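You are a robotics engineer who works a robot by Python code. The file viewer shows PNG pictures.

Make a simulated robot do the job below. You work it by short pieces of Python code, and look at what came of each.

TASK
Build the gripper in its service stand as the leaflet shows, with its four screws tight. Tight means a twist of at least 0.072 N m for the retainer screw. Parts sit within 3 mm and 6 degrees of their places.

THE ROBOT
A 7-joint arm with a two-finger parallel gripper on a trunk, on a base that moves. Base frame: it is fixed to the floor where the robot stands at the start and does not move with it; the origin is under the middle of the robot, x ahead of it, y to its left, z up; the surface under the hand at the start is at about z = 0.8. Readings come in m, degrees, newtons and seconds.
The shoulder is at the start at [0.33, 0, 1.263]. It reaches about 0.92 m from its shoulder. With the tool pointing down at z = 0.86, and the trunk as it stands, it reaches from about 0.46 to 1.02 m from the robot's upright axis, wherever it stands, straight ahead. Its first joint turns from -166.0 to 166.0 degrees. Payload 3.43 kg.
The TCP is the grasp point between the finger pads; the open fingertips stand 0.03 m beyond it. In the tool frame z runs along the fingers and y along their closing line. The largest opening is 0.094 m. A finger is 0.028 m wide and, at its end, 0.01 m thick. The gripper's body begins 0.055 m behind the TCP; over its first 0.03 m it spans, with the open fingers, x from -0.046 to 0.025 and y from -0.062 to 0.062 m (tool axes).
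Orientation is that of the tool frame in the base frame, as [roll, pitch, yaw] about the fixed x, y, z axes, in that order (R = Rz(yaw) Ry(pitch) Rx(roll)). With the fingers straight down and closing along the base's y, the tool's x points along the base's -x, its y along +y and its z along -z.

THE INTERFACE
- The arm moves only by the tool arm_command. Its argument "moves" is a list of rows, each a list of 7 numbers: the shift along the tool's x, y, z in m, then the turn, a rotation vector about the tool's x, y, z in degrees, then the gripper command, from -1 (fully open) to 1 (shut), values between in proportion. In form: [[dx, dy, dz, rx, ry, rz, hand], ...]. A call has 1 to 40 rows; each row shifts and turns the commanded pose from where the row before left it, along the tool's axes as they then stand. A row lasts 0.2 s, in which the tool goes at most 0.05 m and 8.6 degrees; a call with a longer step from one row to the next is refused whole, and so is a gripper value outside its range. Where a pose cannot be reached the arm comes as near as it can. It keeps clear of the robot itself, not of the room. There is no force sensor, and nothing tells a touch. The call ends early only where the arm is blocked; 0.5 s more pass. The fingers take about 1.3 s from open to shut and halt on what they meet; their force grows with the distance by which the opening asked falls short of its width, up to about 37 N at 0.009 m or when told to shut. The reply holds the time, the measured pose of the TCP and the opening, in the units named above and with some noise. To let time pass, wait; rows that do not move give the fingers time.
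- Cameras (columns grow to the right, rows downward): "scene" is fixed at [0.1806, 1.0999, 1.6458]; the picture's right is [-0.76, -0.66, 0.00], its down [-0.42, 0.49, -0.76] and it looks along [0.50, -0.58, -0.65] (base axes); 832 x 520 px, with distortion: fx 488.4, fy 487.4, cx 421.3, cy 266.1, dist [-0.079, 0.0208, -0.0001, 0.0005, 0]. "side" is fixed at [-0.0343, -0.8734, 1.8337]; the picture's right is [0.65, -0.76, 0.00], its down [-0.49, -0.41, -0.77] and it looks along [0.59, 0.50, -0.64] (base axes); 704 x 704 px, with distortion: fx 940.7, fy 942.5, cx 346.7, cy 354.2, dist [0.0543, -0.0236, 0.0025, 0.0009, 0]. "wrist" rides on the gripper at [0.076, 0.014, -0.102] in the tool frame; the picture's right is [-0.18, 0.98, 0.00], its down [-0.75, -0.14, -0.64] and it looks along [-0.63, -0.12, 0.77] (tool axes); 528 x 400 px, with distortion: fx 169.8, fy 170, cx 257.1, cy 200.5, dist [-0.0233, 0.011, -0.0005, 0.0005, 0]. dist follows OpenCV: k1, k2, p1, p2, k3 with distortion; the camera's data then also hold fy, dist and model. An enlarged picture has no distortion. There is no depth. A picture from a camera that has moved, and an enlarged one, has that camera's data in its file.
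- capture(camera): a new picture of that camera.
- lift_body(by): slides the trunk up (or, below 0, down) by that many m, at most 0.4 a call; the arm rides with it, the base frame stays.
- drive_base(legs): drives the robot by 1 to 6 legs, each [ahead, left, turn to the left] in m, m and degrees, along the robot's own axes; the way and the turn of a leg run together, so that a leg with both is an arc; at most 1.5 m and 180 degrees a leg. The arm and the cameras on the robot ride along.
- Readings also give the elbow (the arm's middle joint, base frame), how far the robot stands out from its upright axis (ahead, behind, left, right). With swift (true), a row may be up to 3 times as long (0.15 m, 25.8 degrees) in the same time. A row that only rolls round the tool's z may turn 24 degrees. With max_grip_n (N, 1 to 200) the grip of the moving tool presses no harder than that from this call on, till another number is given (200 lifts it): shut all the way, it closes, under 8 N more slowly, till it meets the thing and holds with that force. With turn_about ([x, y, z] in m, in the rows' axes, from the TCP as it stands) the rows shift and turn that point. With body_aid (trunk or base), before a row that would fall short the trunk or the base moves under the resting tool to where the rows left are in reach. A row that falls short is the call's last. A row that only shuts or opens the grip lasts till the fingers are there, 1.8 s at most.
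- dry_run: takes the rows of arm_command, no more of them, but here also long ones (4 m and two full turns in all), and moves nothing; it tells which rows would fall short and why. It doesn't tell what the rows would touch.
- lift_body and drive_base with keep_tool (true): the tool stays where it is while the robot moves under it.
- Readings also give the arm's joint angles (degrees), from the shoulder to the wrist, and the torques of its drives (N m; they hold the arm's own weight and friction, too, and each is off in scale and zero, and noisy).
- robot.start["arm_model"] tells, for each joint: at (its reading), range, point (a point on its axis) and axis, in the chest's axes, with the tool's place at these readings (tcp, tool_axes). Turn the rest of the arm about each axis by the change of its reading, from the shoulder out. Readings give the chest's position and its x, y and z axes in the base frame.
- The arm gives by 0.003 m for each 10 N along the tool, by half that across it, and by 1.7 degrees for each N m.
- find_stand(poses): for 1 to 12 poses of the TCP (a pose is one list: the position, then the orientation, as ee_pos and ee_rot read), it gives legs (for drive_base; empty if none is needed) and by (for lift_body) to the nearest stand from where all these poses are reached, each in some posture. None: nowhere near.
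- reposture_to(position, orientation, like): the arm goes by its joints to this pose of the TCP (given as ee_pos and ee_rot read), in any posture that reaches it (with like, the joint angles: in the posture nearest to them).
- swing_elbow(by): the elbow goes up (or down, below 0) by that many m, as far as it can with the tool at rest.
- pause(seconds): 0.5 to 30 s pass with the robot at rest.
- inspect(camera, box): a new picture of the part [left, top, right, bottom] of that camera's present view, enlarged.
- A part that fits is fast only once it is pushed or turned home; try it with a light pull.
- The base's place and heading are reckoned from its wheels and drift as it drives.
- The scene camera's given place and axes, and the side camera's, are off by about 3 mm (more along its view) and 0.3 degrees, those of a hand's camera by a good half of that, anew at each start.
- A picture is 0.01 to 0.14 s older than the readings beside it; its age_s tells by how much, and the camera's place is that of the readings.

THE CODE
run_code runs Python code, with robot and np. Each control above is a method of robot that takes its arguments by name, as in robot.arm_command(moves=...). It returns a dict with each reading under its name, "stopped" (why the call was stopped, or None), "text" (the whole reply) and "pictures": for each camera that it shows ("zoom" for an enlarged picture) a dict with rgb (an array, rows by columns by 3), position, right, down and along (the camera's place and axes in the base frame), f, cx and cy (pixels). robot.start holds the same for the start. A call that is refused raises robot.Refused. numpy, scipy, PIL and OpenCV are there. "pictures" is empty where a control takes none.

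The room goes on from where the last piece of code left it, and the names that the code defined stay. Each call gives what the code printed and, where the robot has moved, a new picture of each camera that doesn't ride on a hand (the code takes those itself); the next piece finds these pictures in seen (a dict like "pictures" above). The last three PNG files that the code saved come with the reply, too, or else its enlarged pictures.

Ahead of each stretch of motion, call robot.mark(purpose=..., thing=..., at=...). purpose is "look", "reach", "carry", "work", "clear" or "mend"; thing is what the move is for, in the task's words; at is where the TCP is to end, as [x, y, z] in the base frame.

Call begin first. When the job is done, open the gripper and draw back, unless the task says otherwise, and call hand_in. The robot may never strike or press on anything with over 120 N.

Request:
begin()

```text
The code runs in /workdir/runs/start0.
time: 0.0
ee_pos: [0.6122, -0.2962, 1.1291]
ee_rot: [180.0, -0.1, -180.0]
width: 0.0941
joint angles: [-9.0, 96.8, 84.2, 109.0, -98.4, -93.2, -100.6]
joint torques: [-0.13, 22.72, -7.66, -0.68, -1.33, 0.33, 0.05]
elbow: [0.6984, 0.0177, 1.3129]
trunk travel left (down, up): [-0.458, 0.152]
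robot x, y, heading: [-0.0013, -0.0013, 0.1]
stands out: [0.769, 0.45, 0.29, 0.359]
chest position: [0.33, 0.0003, 1.2633]
chest axes: [[1.0, 0.0, -0.0002], [0.0, 1.0, 0.0], [0.0002, 0.0, 1.0]]
at 0 s; pictures: scene, side
```

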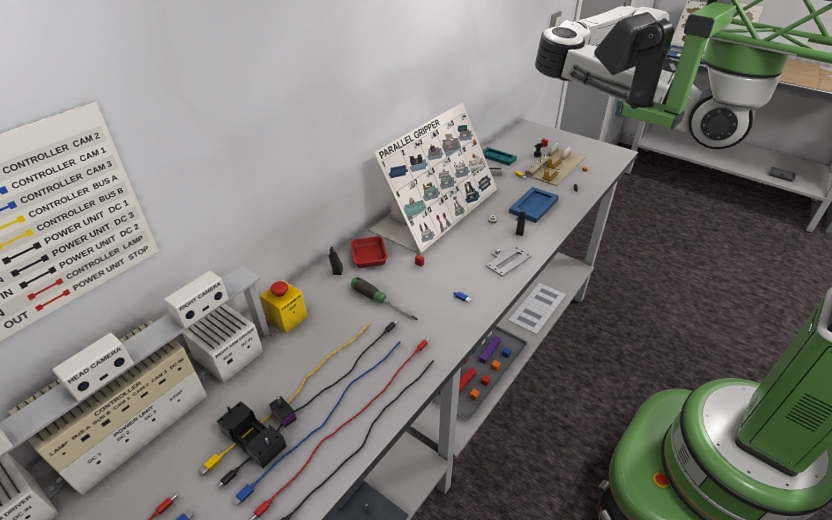

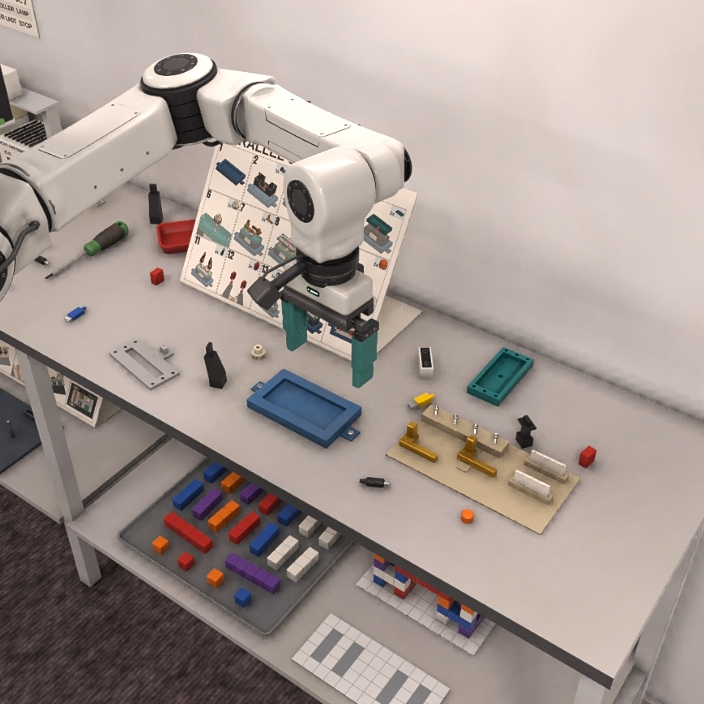

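```python
from PIL import Image
import json
def save(p,name):
    Image.fromarray(np.asarray(p['rgb']).astype(np.uint8)).save(name)
print(robot.start.keys())
print(robot.start['arm_model'])
r=robot.inspect(camera='scene',box=[365,95,505,255])
print(r['text'])
z=r['pictures']['zoom']; print(z['rgb'].shape,{k:v for k,v in z.items() if k!='rgb'})
save(z,'a.png')
r=robot.capture(camera='wrist')
z=r['pictures']['wrist']; print(z['rgb'].shape,{k:v for k,v in z.items() if k!='rgb'})
save(z,'b.png')
r=robot.inspect(camera='side',box=[170,130,430,370])
save(r['pictures']['zoom'],'c.png')
```

```text
dict_keys(['stopped', 'text', 'time', 'ee_pos', 'ee_rot', 'width', 'joint angles', 'joint torques', 'elbow', 'trunk travel left (down, up)', 'robot x, y, heading', 'stands out', 'chest position', 'chest axes', 'pictures', 'arm_model'])
{'at': [-8.96, 96.84, 84.17, 108.97, -98.38, -93.24, -100.61], 'range': [[-164.0, 164.0], [-66.0, 124.0], [-147.0, 147.0], [2.0, 147.0], [-164.0, 164.0], [-115.0, 115.0], [-172.0, 172.0]], 'point': [[-0.0003, 0.0, 0.1003], [-0.0003, 0.0, 0.0003], [0.1089, 0.0172, 0.0136], [0.369, 0.0205, 0.0484], [0.3862, -0.0894, 0.0598], [0.2816, -0.2971, 0.0724], [0.2816, -0.2971, 0.0024]], 'axis': [[0.0002, 0.0, -1.0], [0.1558, -0.9878, 0.0], [0.9807, 0.1547, 0.1194], [0.1331, -0.0819, -0.9877], [-0.1836, -0.9814, 0.0566], [-0.9829, 0.1839, -0.0003], [0.0002, -0.0001, -1.0]], 'slides': [False, False, False, False, False, False, False], 'tcp': [0.2816, -0.2971, -0.1326], 'tool_axes': [[-1.0, -0.0002, -0.0002], [-0.0002, 1.0, -0.0001], [0.0002, -0.0001, -1.0]]}
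3.19 times; it has an f, cx and cy of its own
(518, 832, 3) {'position': array([0.1806, 1.0999, 1.6458]), 'right': array([-0.755 , -0.6558,  0.    ]), 'down': array([-0.4233,  0.4873, -0.7638]), 'along': array([ 0.5009, -0.5766, -0.6454]), 'f': 1559.8, 'cx': 371.7, 'cy': 553.9, 'age_s': 0.044}
(400, 528, 3) {'position': array([ 0.5354, -0.2812,  1.2332]), 'right': array([1.834e-01, 9.830e-01, 2.000e-04]), 'down': array([ 0.7537, -0.1408,  0.6419]), 'along': array([ 0.631 , -0.1175, -0.7668]), 'f': 169.8, 'cx': 257.1, 'cy': 200.5, 'fy': 170.0, 'dist': array([-0.0233,  0.011 , -0.0005,  0.0005,  0.    ]), 'model': 'radial', 'age_s': 0.024}
at 0 s; pictures: a.png, b.png, c.png
```

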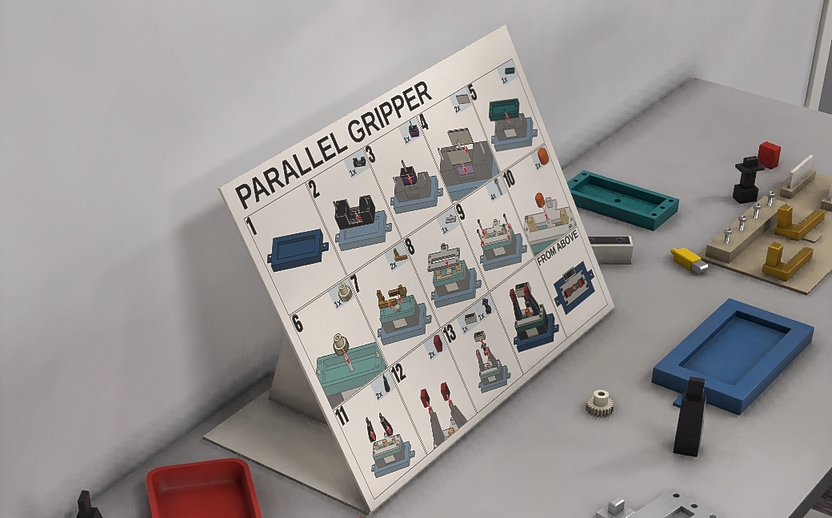

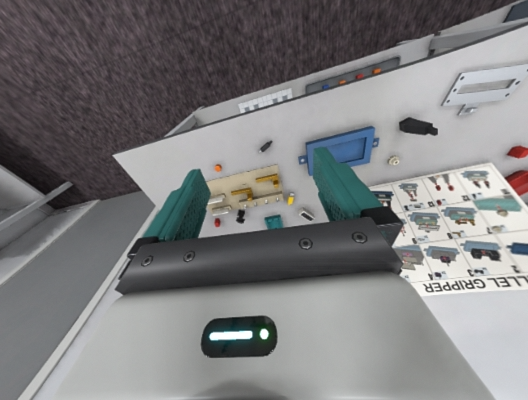

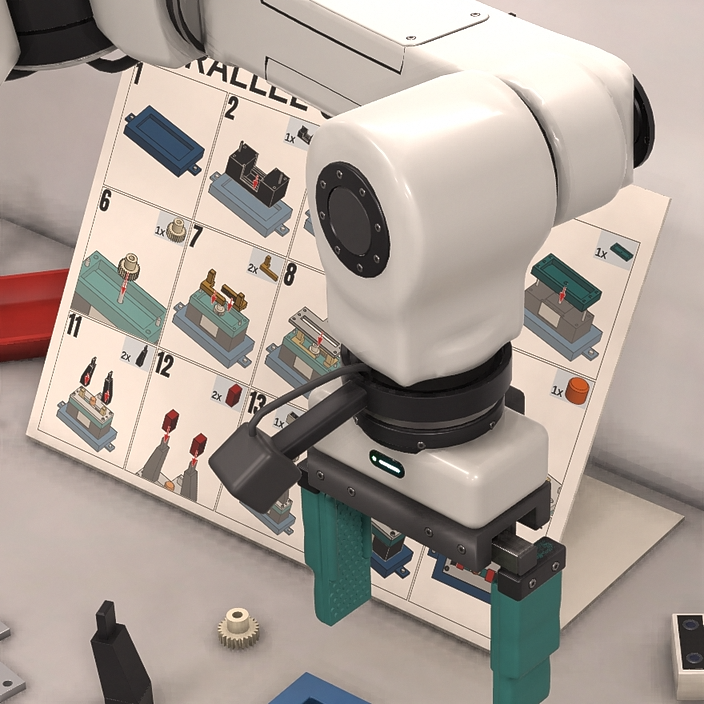

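```python
import cv2
def zoom(cam,box,name=None,scale=1):
    r=robot.inspect(camera=cam,box=box)
    z=r['pictures']['zoom']
    if name:
        im=Image.fromarray(np.asarray(z['rgb']).astype(np.uint8))
        if scale!=1: im=im.resize((int(im.width*scale),int(im.height*scale)),Image.LANCZOS)
        im.save(name)
    return z
z1=zoom('scene',[375,100,514,187],'a.png',1.8)
z2=zoom('scene',[375,165,514,252],'b.png',1.8)
z3=zoom('side',[175,140,292,257],'c.png',1.6)
print(z1['f'],z3['f'])
```

```text
2846.6 5667.0
at 0 s; pictures: a.png, b.png, c.png
```

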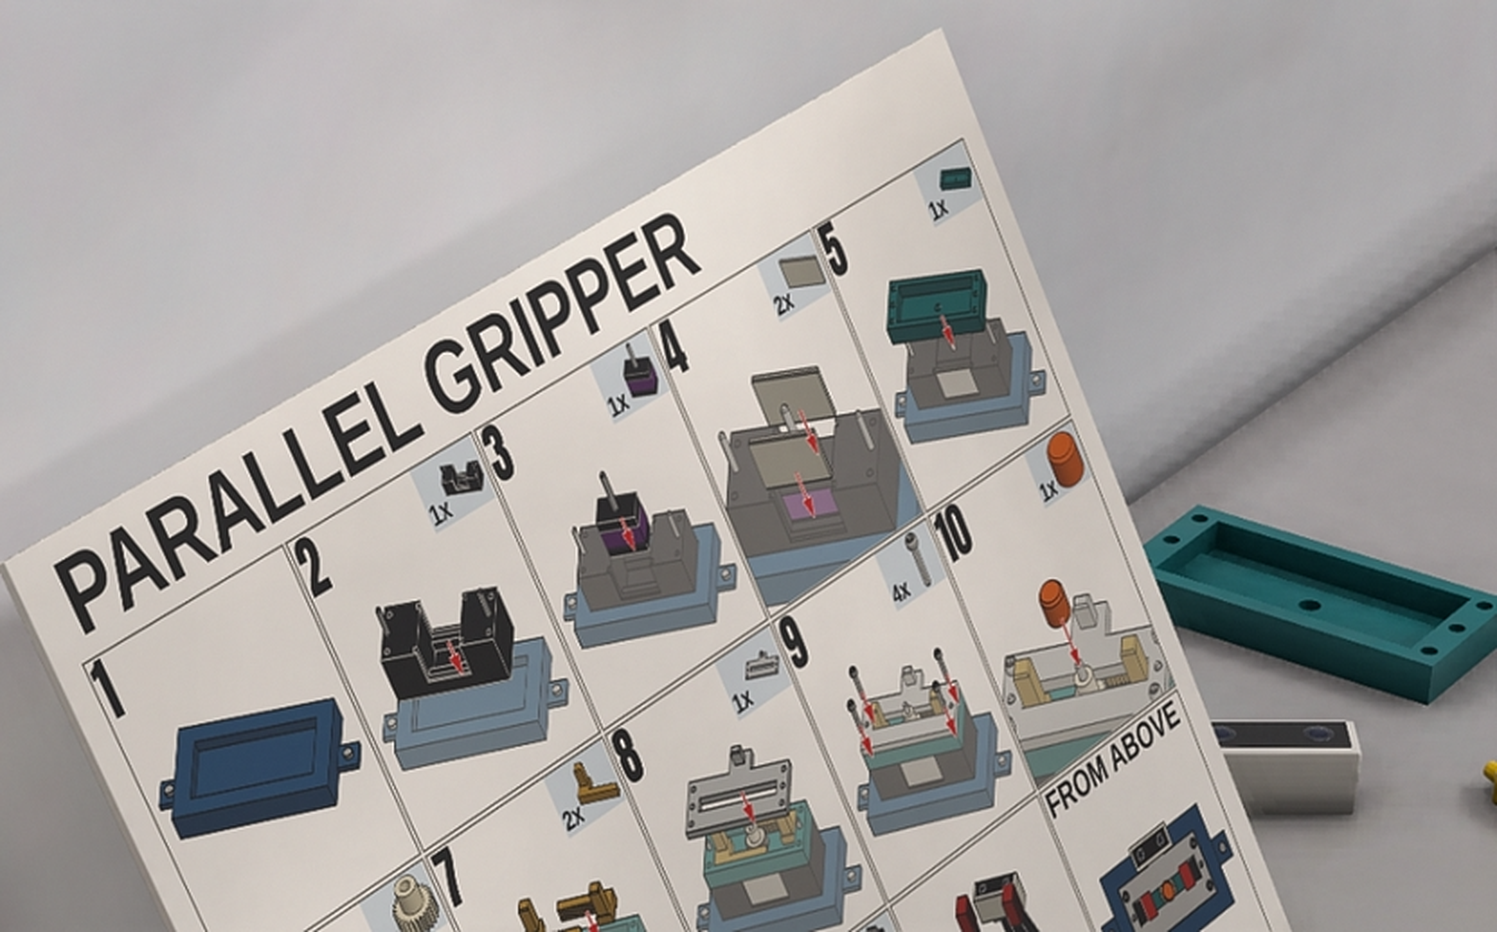

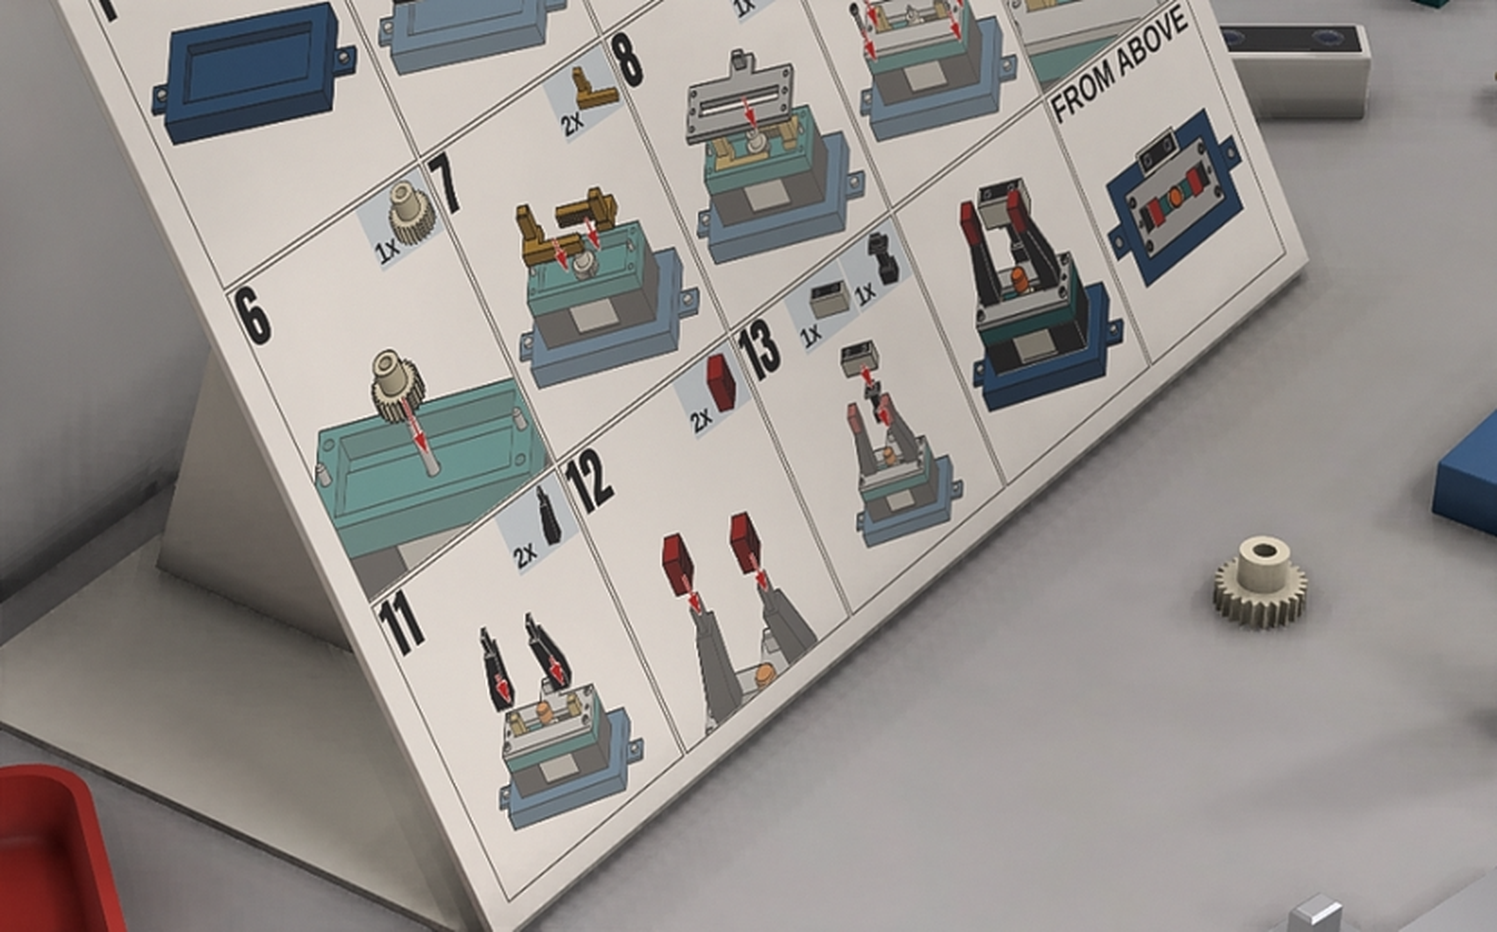

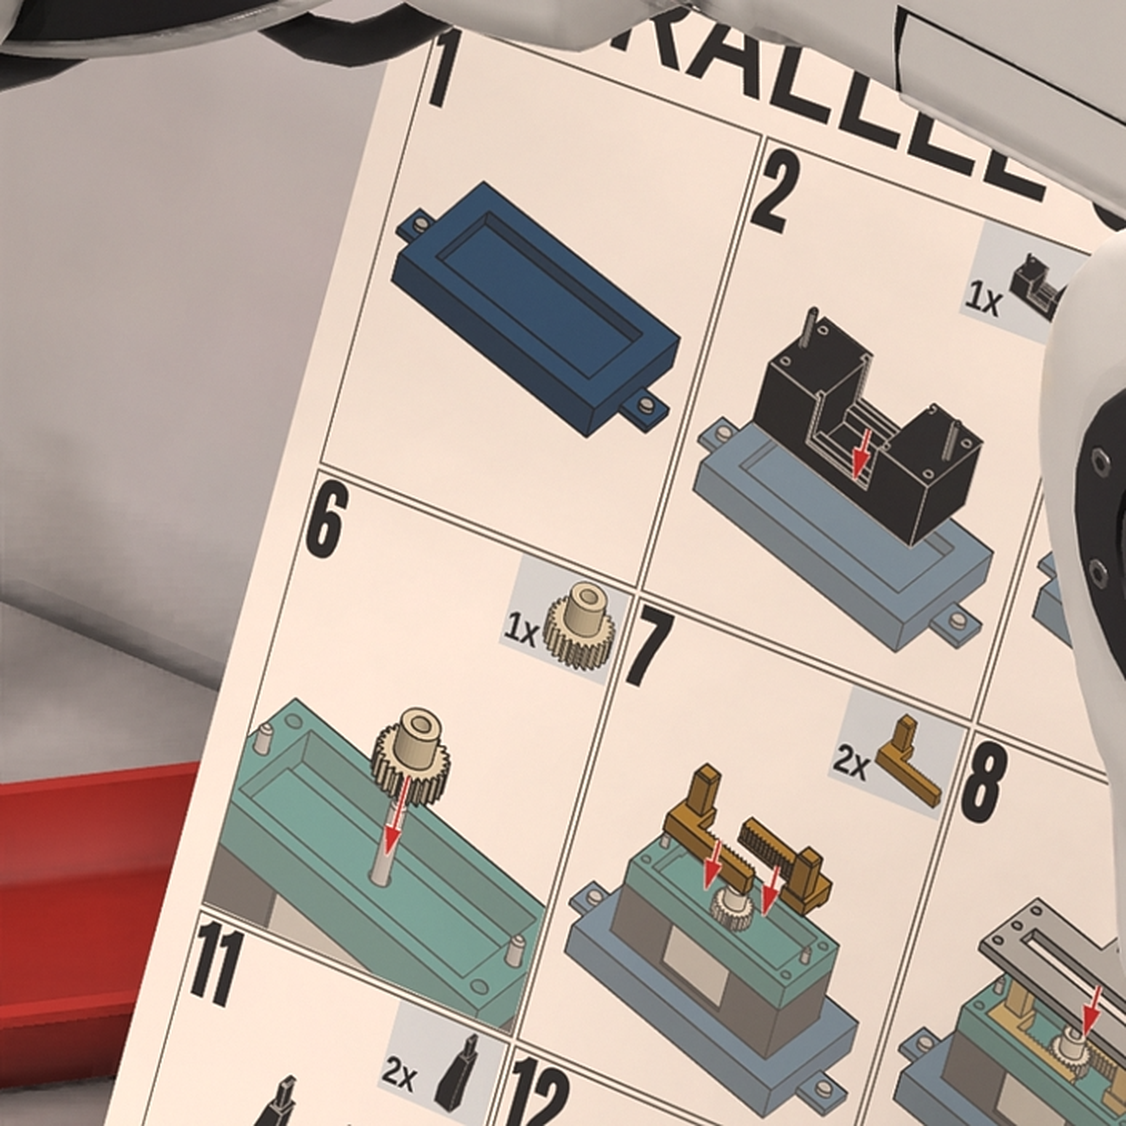

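```python
z1=zoom('side',[380,380,497,497],'a.png',1.6)
z2=zoom('side',[490,410,607,527],'b.png',1.6)
z3=zoom('side',[415,315,540,440],'c.png',1.6)
```

```text
at 0 s; pictures: a.png, b.png, c.png
```

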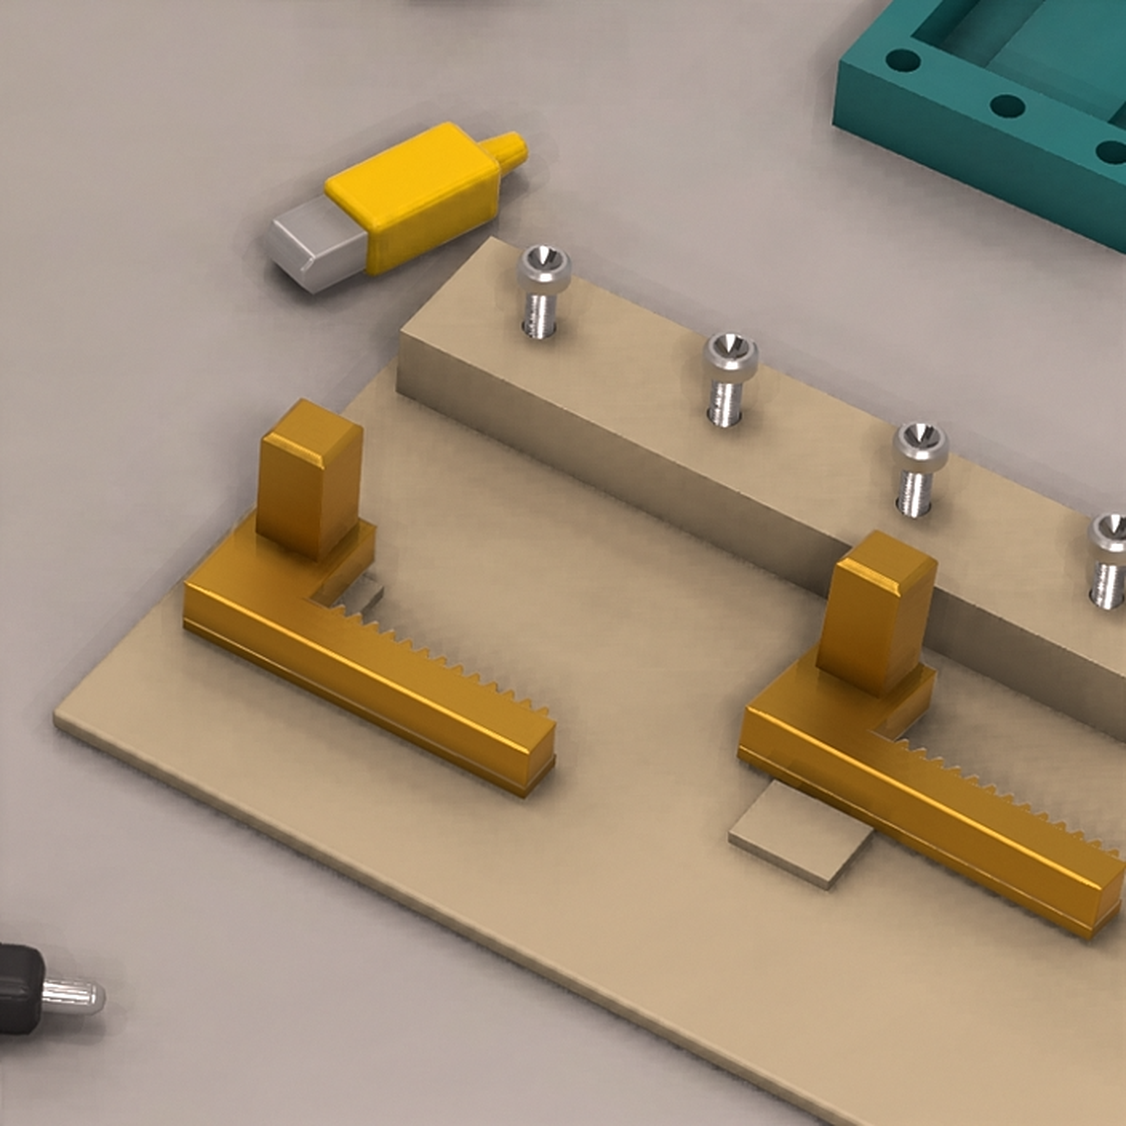

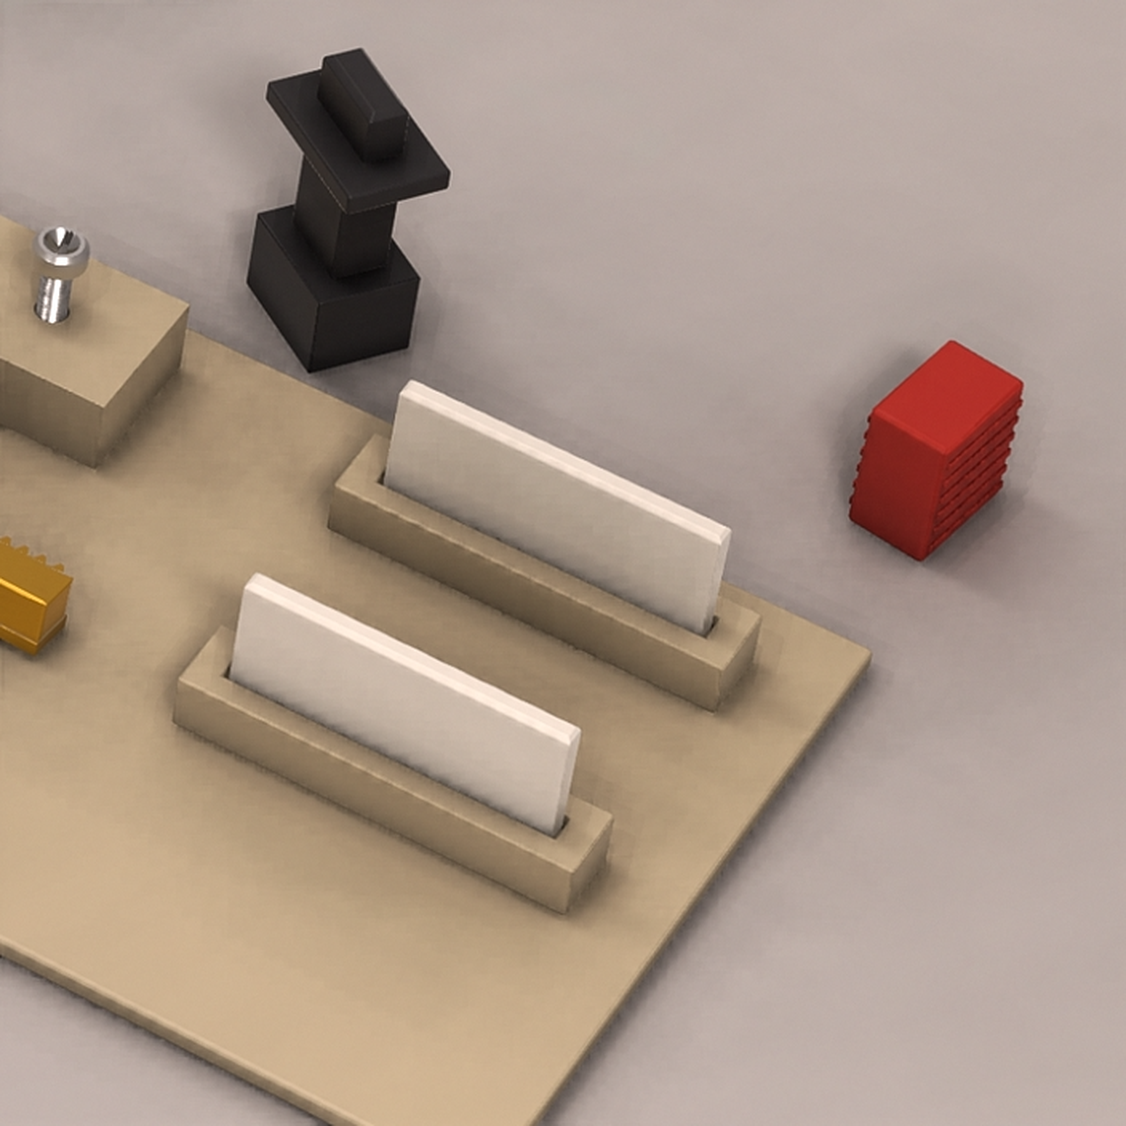

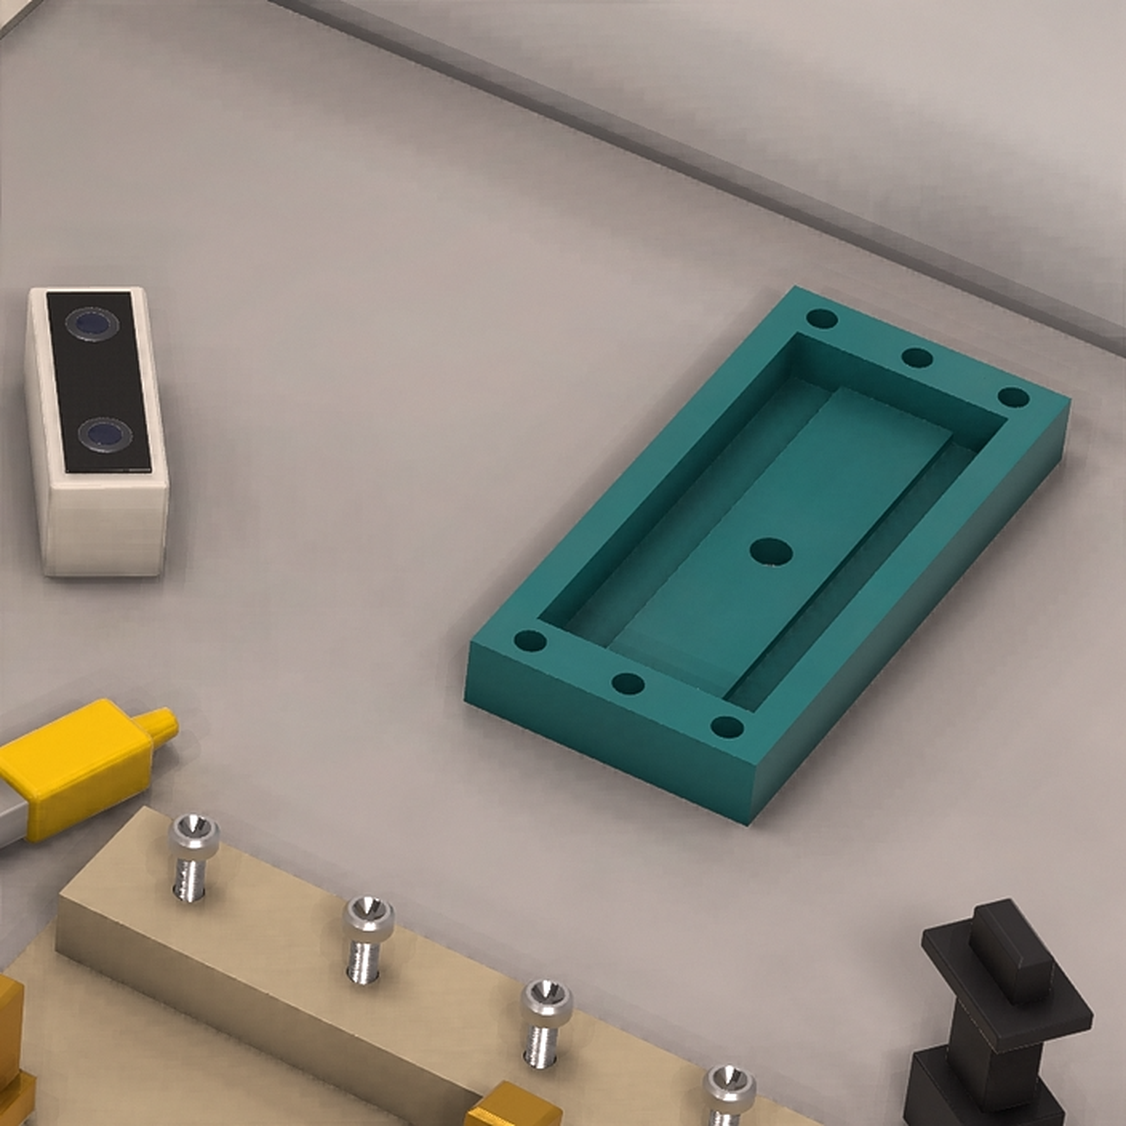

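```python
z1=zoom('side',[245,345,365,465],'a.png',1.6)
z2=zoom('side',[105,300,235,430],'b.png',1.6)
z3=zoom('scene',[190,385,329,472],'c.png',1.8)
```

```text
at 0 s; pictures: a.png, b.png, c.png
```

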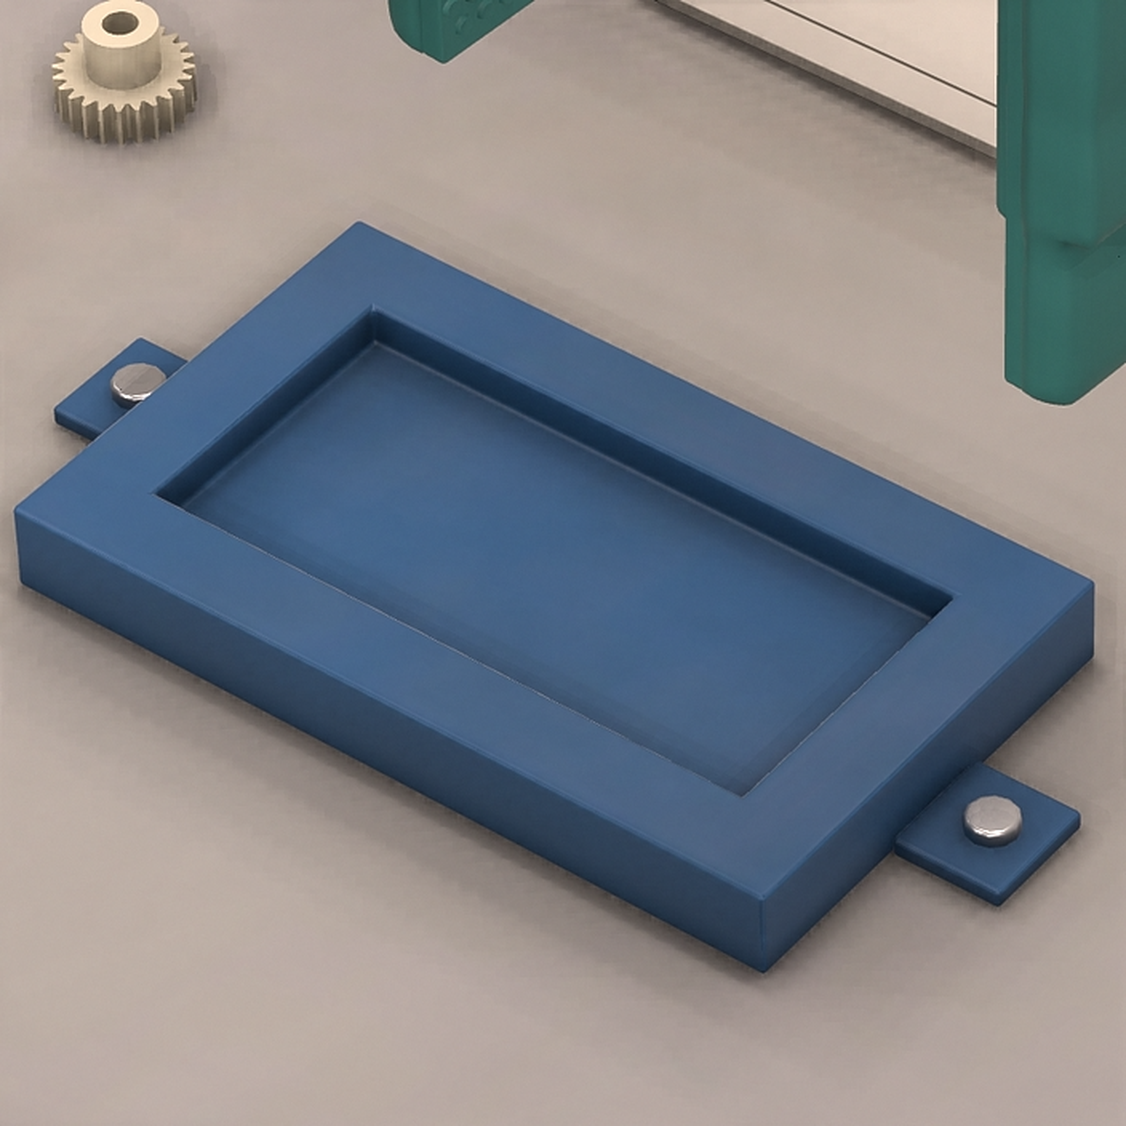

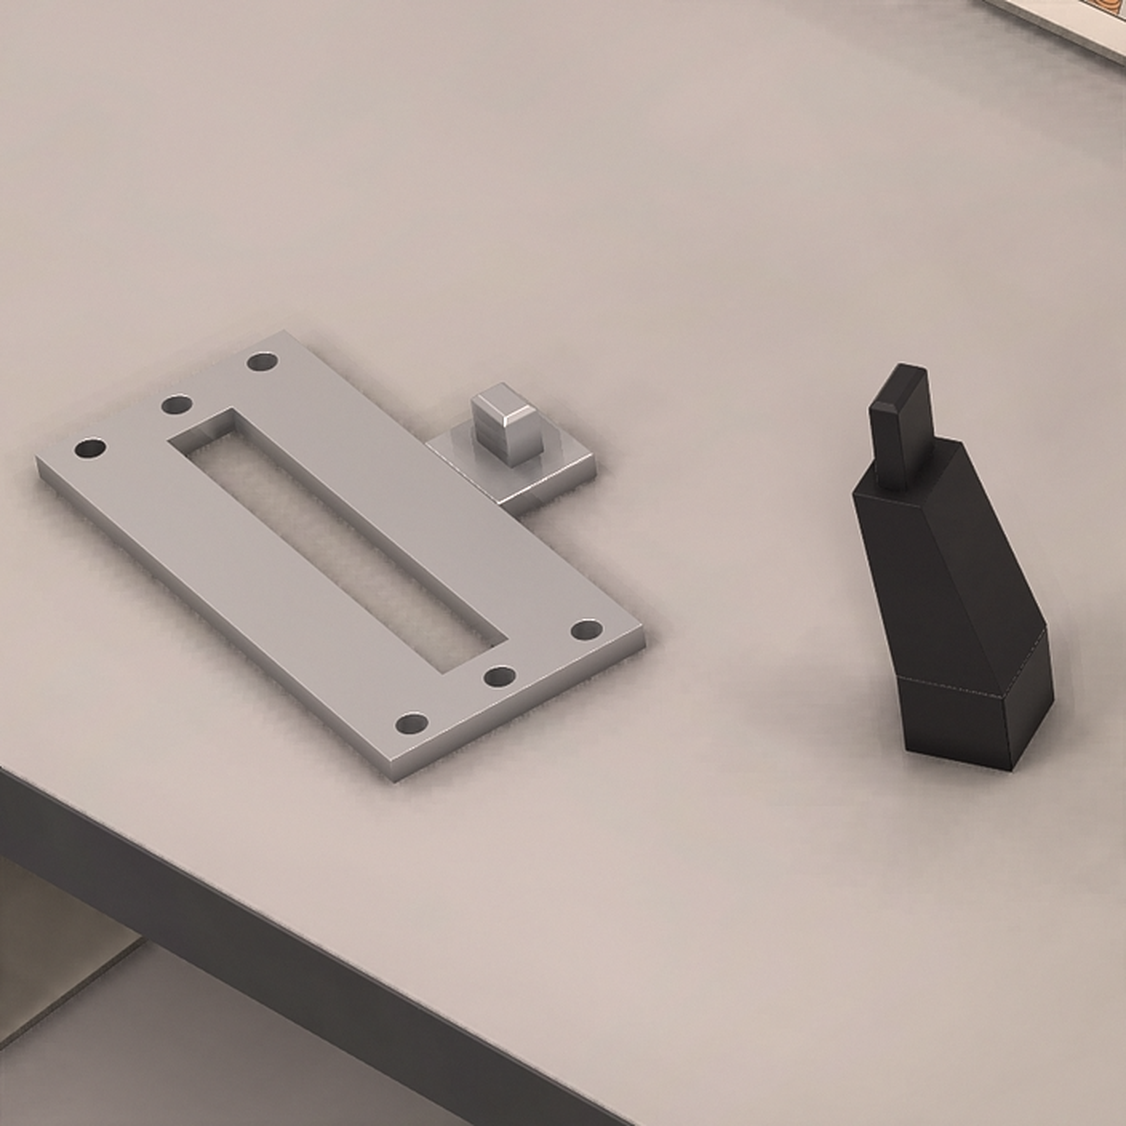

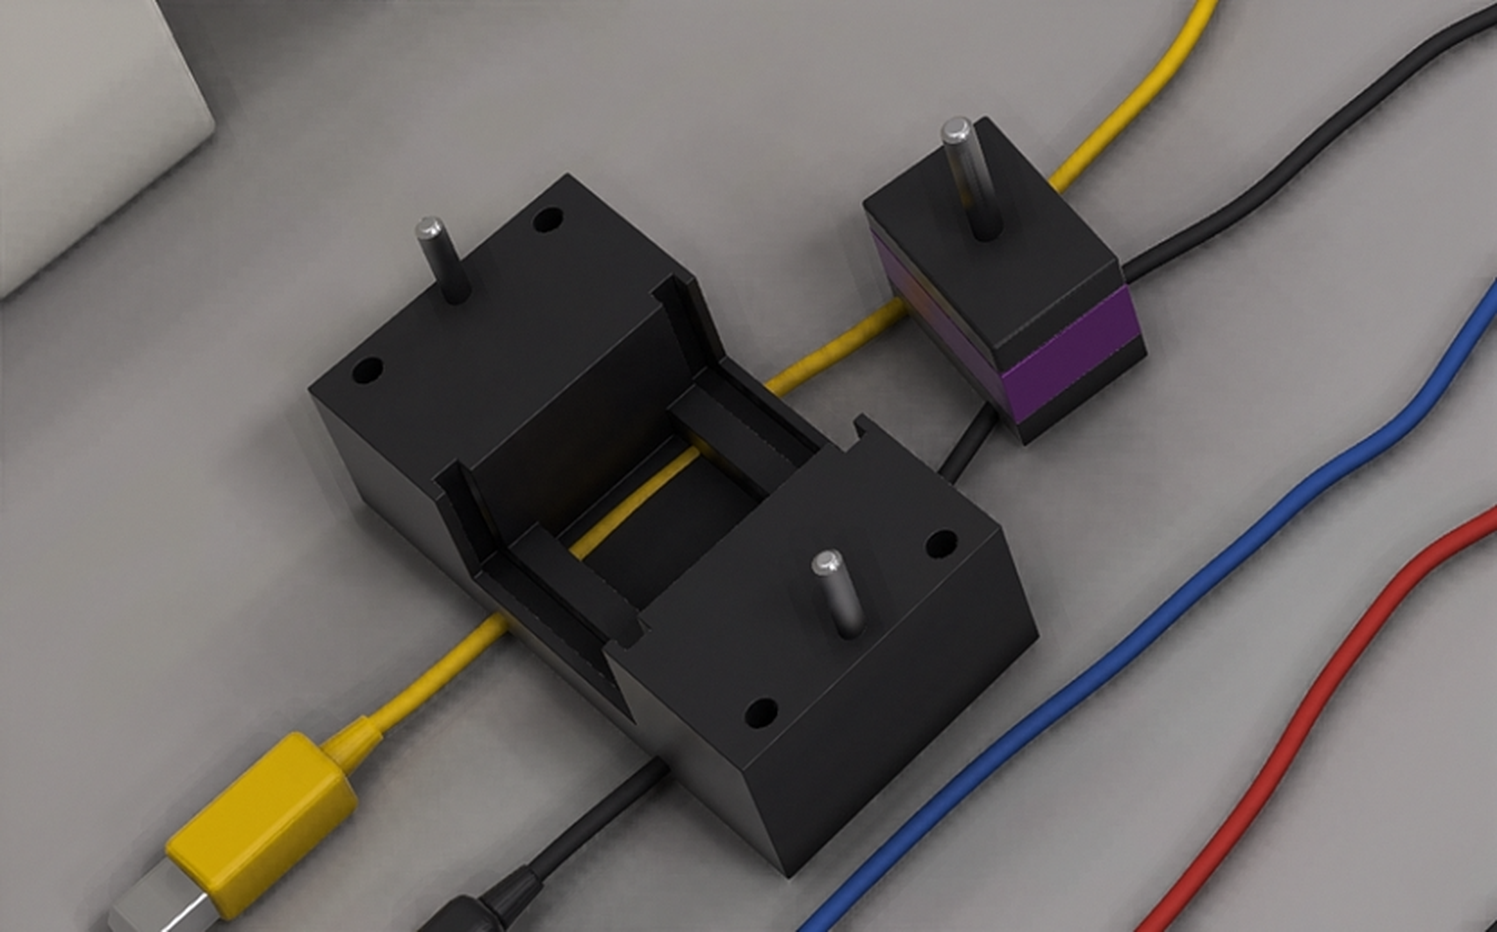

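```python
z1=zoom('side',[35,175,175,315],'a.png',1.6)
z2=zoom('scene',[315,230,454,327],'b.png',1.8)
z3=zoom('scene',[475,125,614,212],'c.png',1.8)
```

```text
at 0 s; pictures: a.png, b.png, c.png
```

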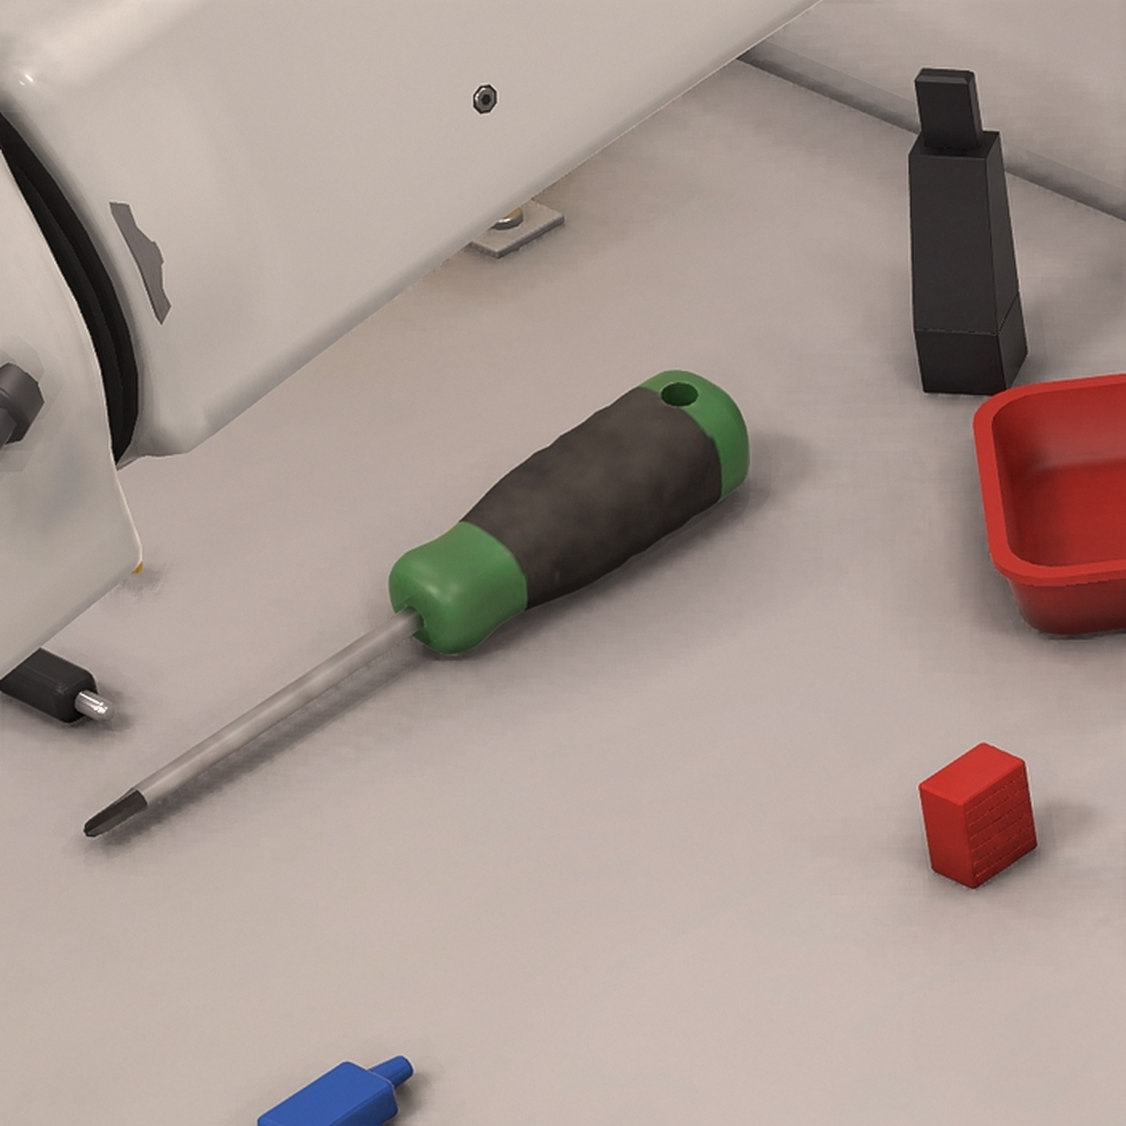

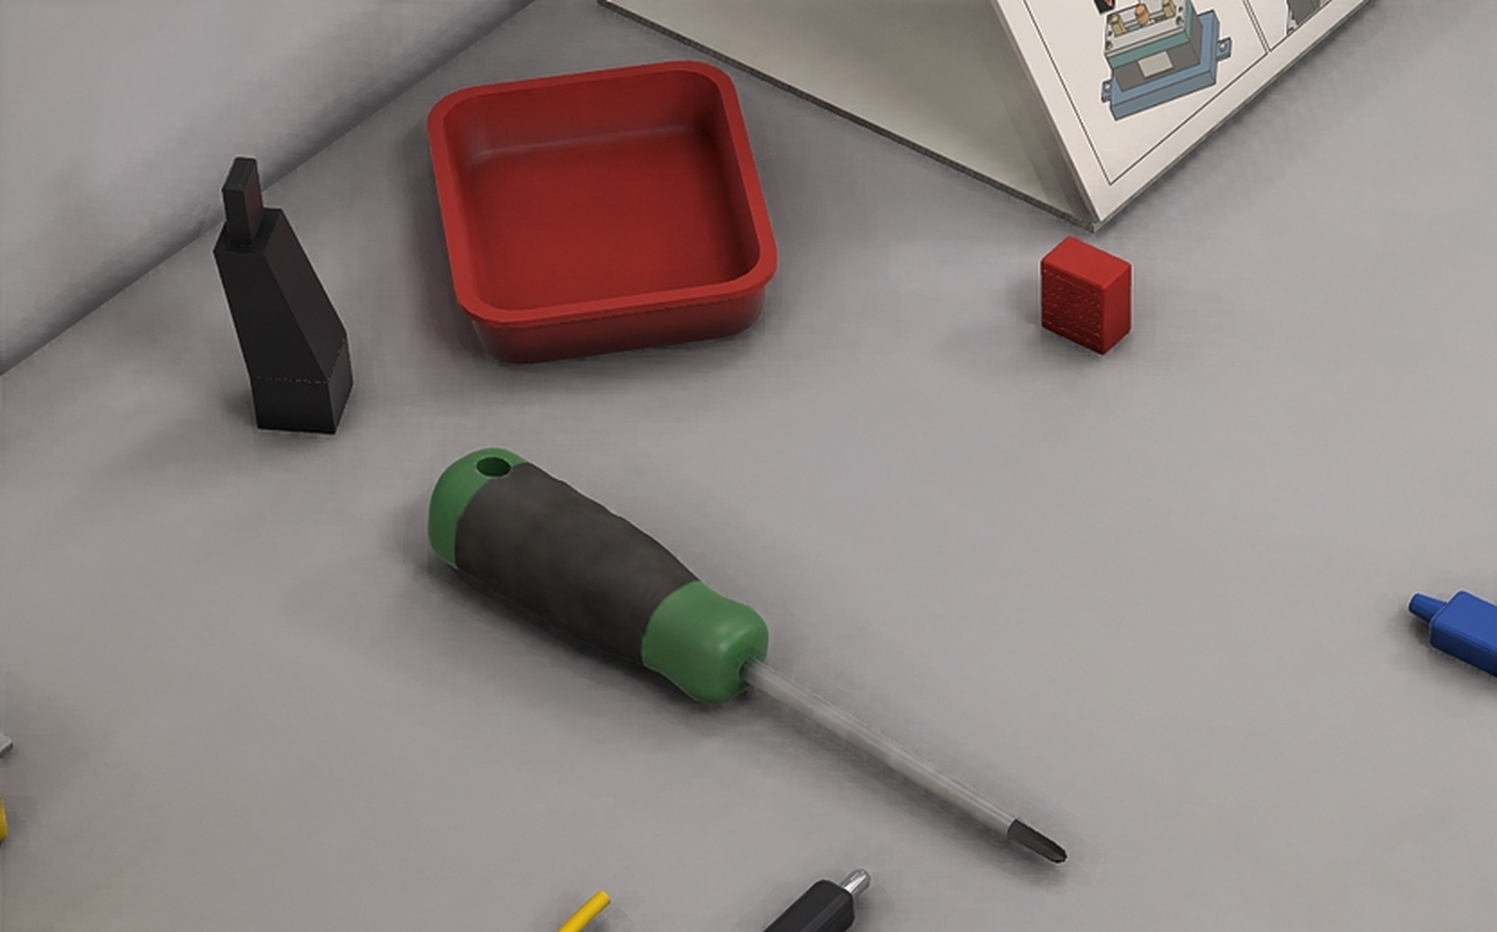

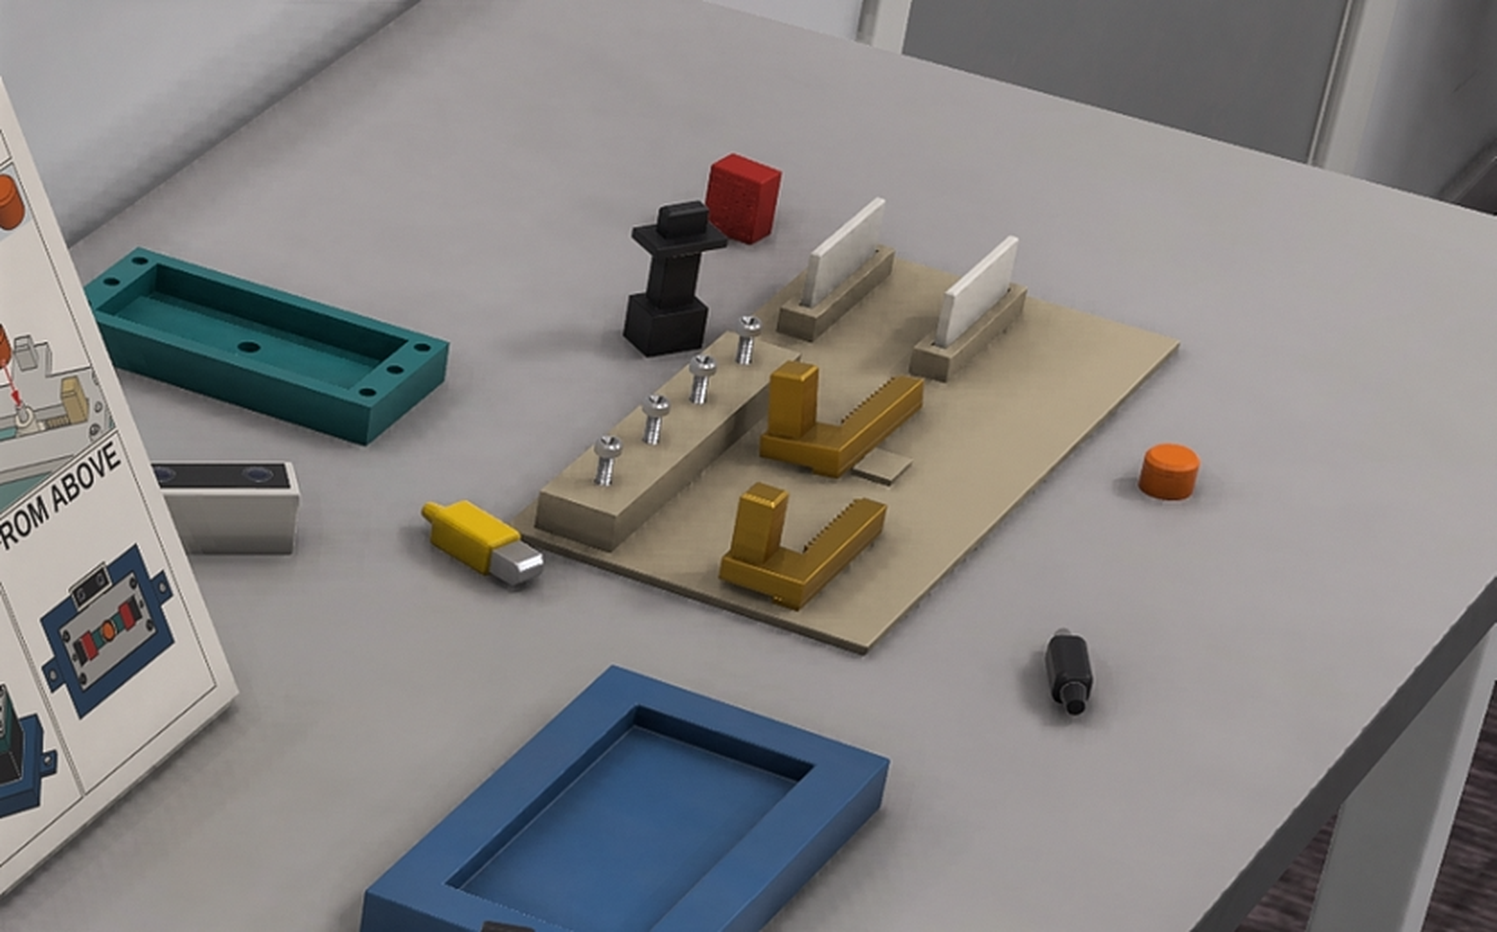

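```python
import os
r=robot.capture(camera='wrist'); print(r.keys(), r['text'])
P=[]
for i in range(6):
    r=robot.capture(camera='wrist'); z=r['pictures']['wrist']
    print(z['position'],z['right'],z['along'],z['age_s'], r.get('ee_pos'))
print(robot.start['pictures'].keys())
for k,v in robot.start['pictures'].items(): print(k,{a:b for a,b in v.items() if a!='rgb'})
def ray(z,u,v):
    d=np.asarray(z['along'])+np.asarray(z['right'])*(u-z['cx'])/z['f']+np.asarray(z['down'])*(v-z['cy'])/z['f']
    return np.asarray(z['position'],float),d/np.linalg.norm(d)
def onz(z,u,v,h):
    o,d=ray(z,u,v); return o+d*(h-o[2])/d[2]
S=robot.start['pictures']
for n,(u,v) in dict(housing=(255,445),motor=(283,415),driver=(367,290),fing2=(337,272),tip2=(420,263),plate=(508,261),stand=(533,207),tip1=(544,145),tray=(498,157),edge1=(637,152),edge2=(300,515)).items():
    print(n,onz(S['scene'],u,v,0.8).round(3))
print([m for m in dir(robot) if not m.startswith('_')])
```

```text
dict_keys(['stopped', 'text', 'taken', 'pictures']) taken
[ 0.5354 -0.2812  1.2332] [1.834e-01 9.830e-01 2.000e-04] [ 0.631  -0.1175 -0.7668] 0.024 None
[ 0.5354 -0.2812  1.2332] [1.834e-01 9.830e-01 2.000e-04] [ 0.631  -0.1175 -0.7668] 0.024 None
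[ 0.5354 -0.2812  1.2332] [1.834e-01 9.830e-01 2.000e-04] [ 0.631  -0.1175 -0.7668] 0.024 None
[ 0.5354 -0.2812  1.2332] [1.834e-01 9.830e-01 2.000e-04] [ 0.631  -0.1175 -0.7668] 0.024 None
[ 0.5354 -0.2812  1.2332] [1.834e-01 9.830e-01 2.000e-04] [ 0.631  -0.1175 -0.7668] 0.024 None
[ 0.5354 -0.2812  1.2332] [1.834e-01 9.830e-01 2.000e-04] [ 0.631  -0.1175 -0.7668] 0.024 None
dict_keys(['scene', 'wrist', 'side'])
scene {'position': array([0.1806, 1.0999, 1.6458]), 'right': array([-0.755 , -0.6558,  0.    ]), 'down': array([-0.4233,  0.4873, -0.7638]), 'along': array([ 0.5009, -0.5766, -0.6454]), 'f': 488.4, 'cx': 421.3, 'cy': 266.1, 'fy': 487.4, 'dist': array([-0.079 ,  0.0208, -0.0001,  0.0005,  0.    ]), 'model': 'radial', 'age_s': 0.044}
wrist {'position': array([ 0.5354, -0.2812,  1.2332]), 'right': array([1.834e-01, 9.830e-01, 2.000e-04]), 'down': array([ 0.7537, -0.1408,  0.6419]), 'along': array([ 0.631 , -0.1175, -0.7668]), 'f': 169.8, 'cx': 257.1, 'cy': 200.5, 'fy': 170.0, 'dist': array([-0.0233,  0.011 , -0.0005,  0.0005,  0.    ]), 'model': 'radial', 'age_s': 0.024}
side {'position': array([-0.0343, -0.8734,  1.8337]), 'right': array([ 0.6464, -0.763 ,  0.    ]), 'down': array([-0.4869, -0.4125, -0.77  ]), 'along': array([ 0.5875,  0.4977, -0.6381]), 'f': 940.7, 'cx': 346.7, 'cy': 354.2, 'fy': 942.5, 'dist': array([ 0.0543, -0.0236,  0.0025,  0.0009,  0.    ]), 'model': 'radial', 'age_s': 0.053}
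housing [0.732 0.94  0.8  ]
motor [0.745 0.867 0.8  ]
driver [0.879 0.505 0.8  ]
fing2 [0.99  0.509 0.8  ]
tip2 [0.848 0.337 0.8  ]
plate [0.673 0.174 0.8  ]
stand [ 0.761 -0.102  0.8  ]
tip1 [ 0.953 -0.499  0.8  ]
tray [ 1.03  -0.305  0.8  ]
edge1 [ 0.663 -0.675  0.8  ]
edge2 [0.567 0.965 0.8  ]
['Refused', 'start']
at 0 s; pictures: none, as the robot has not moved
```

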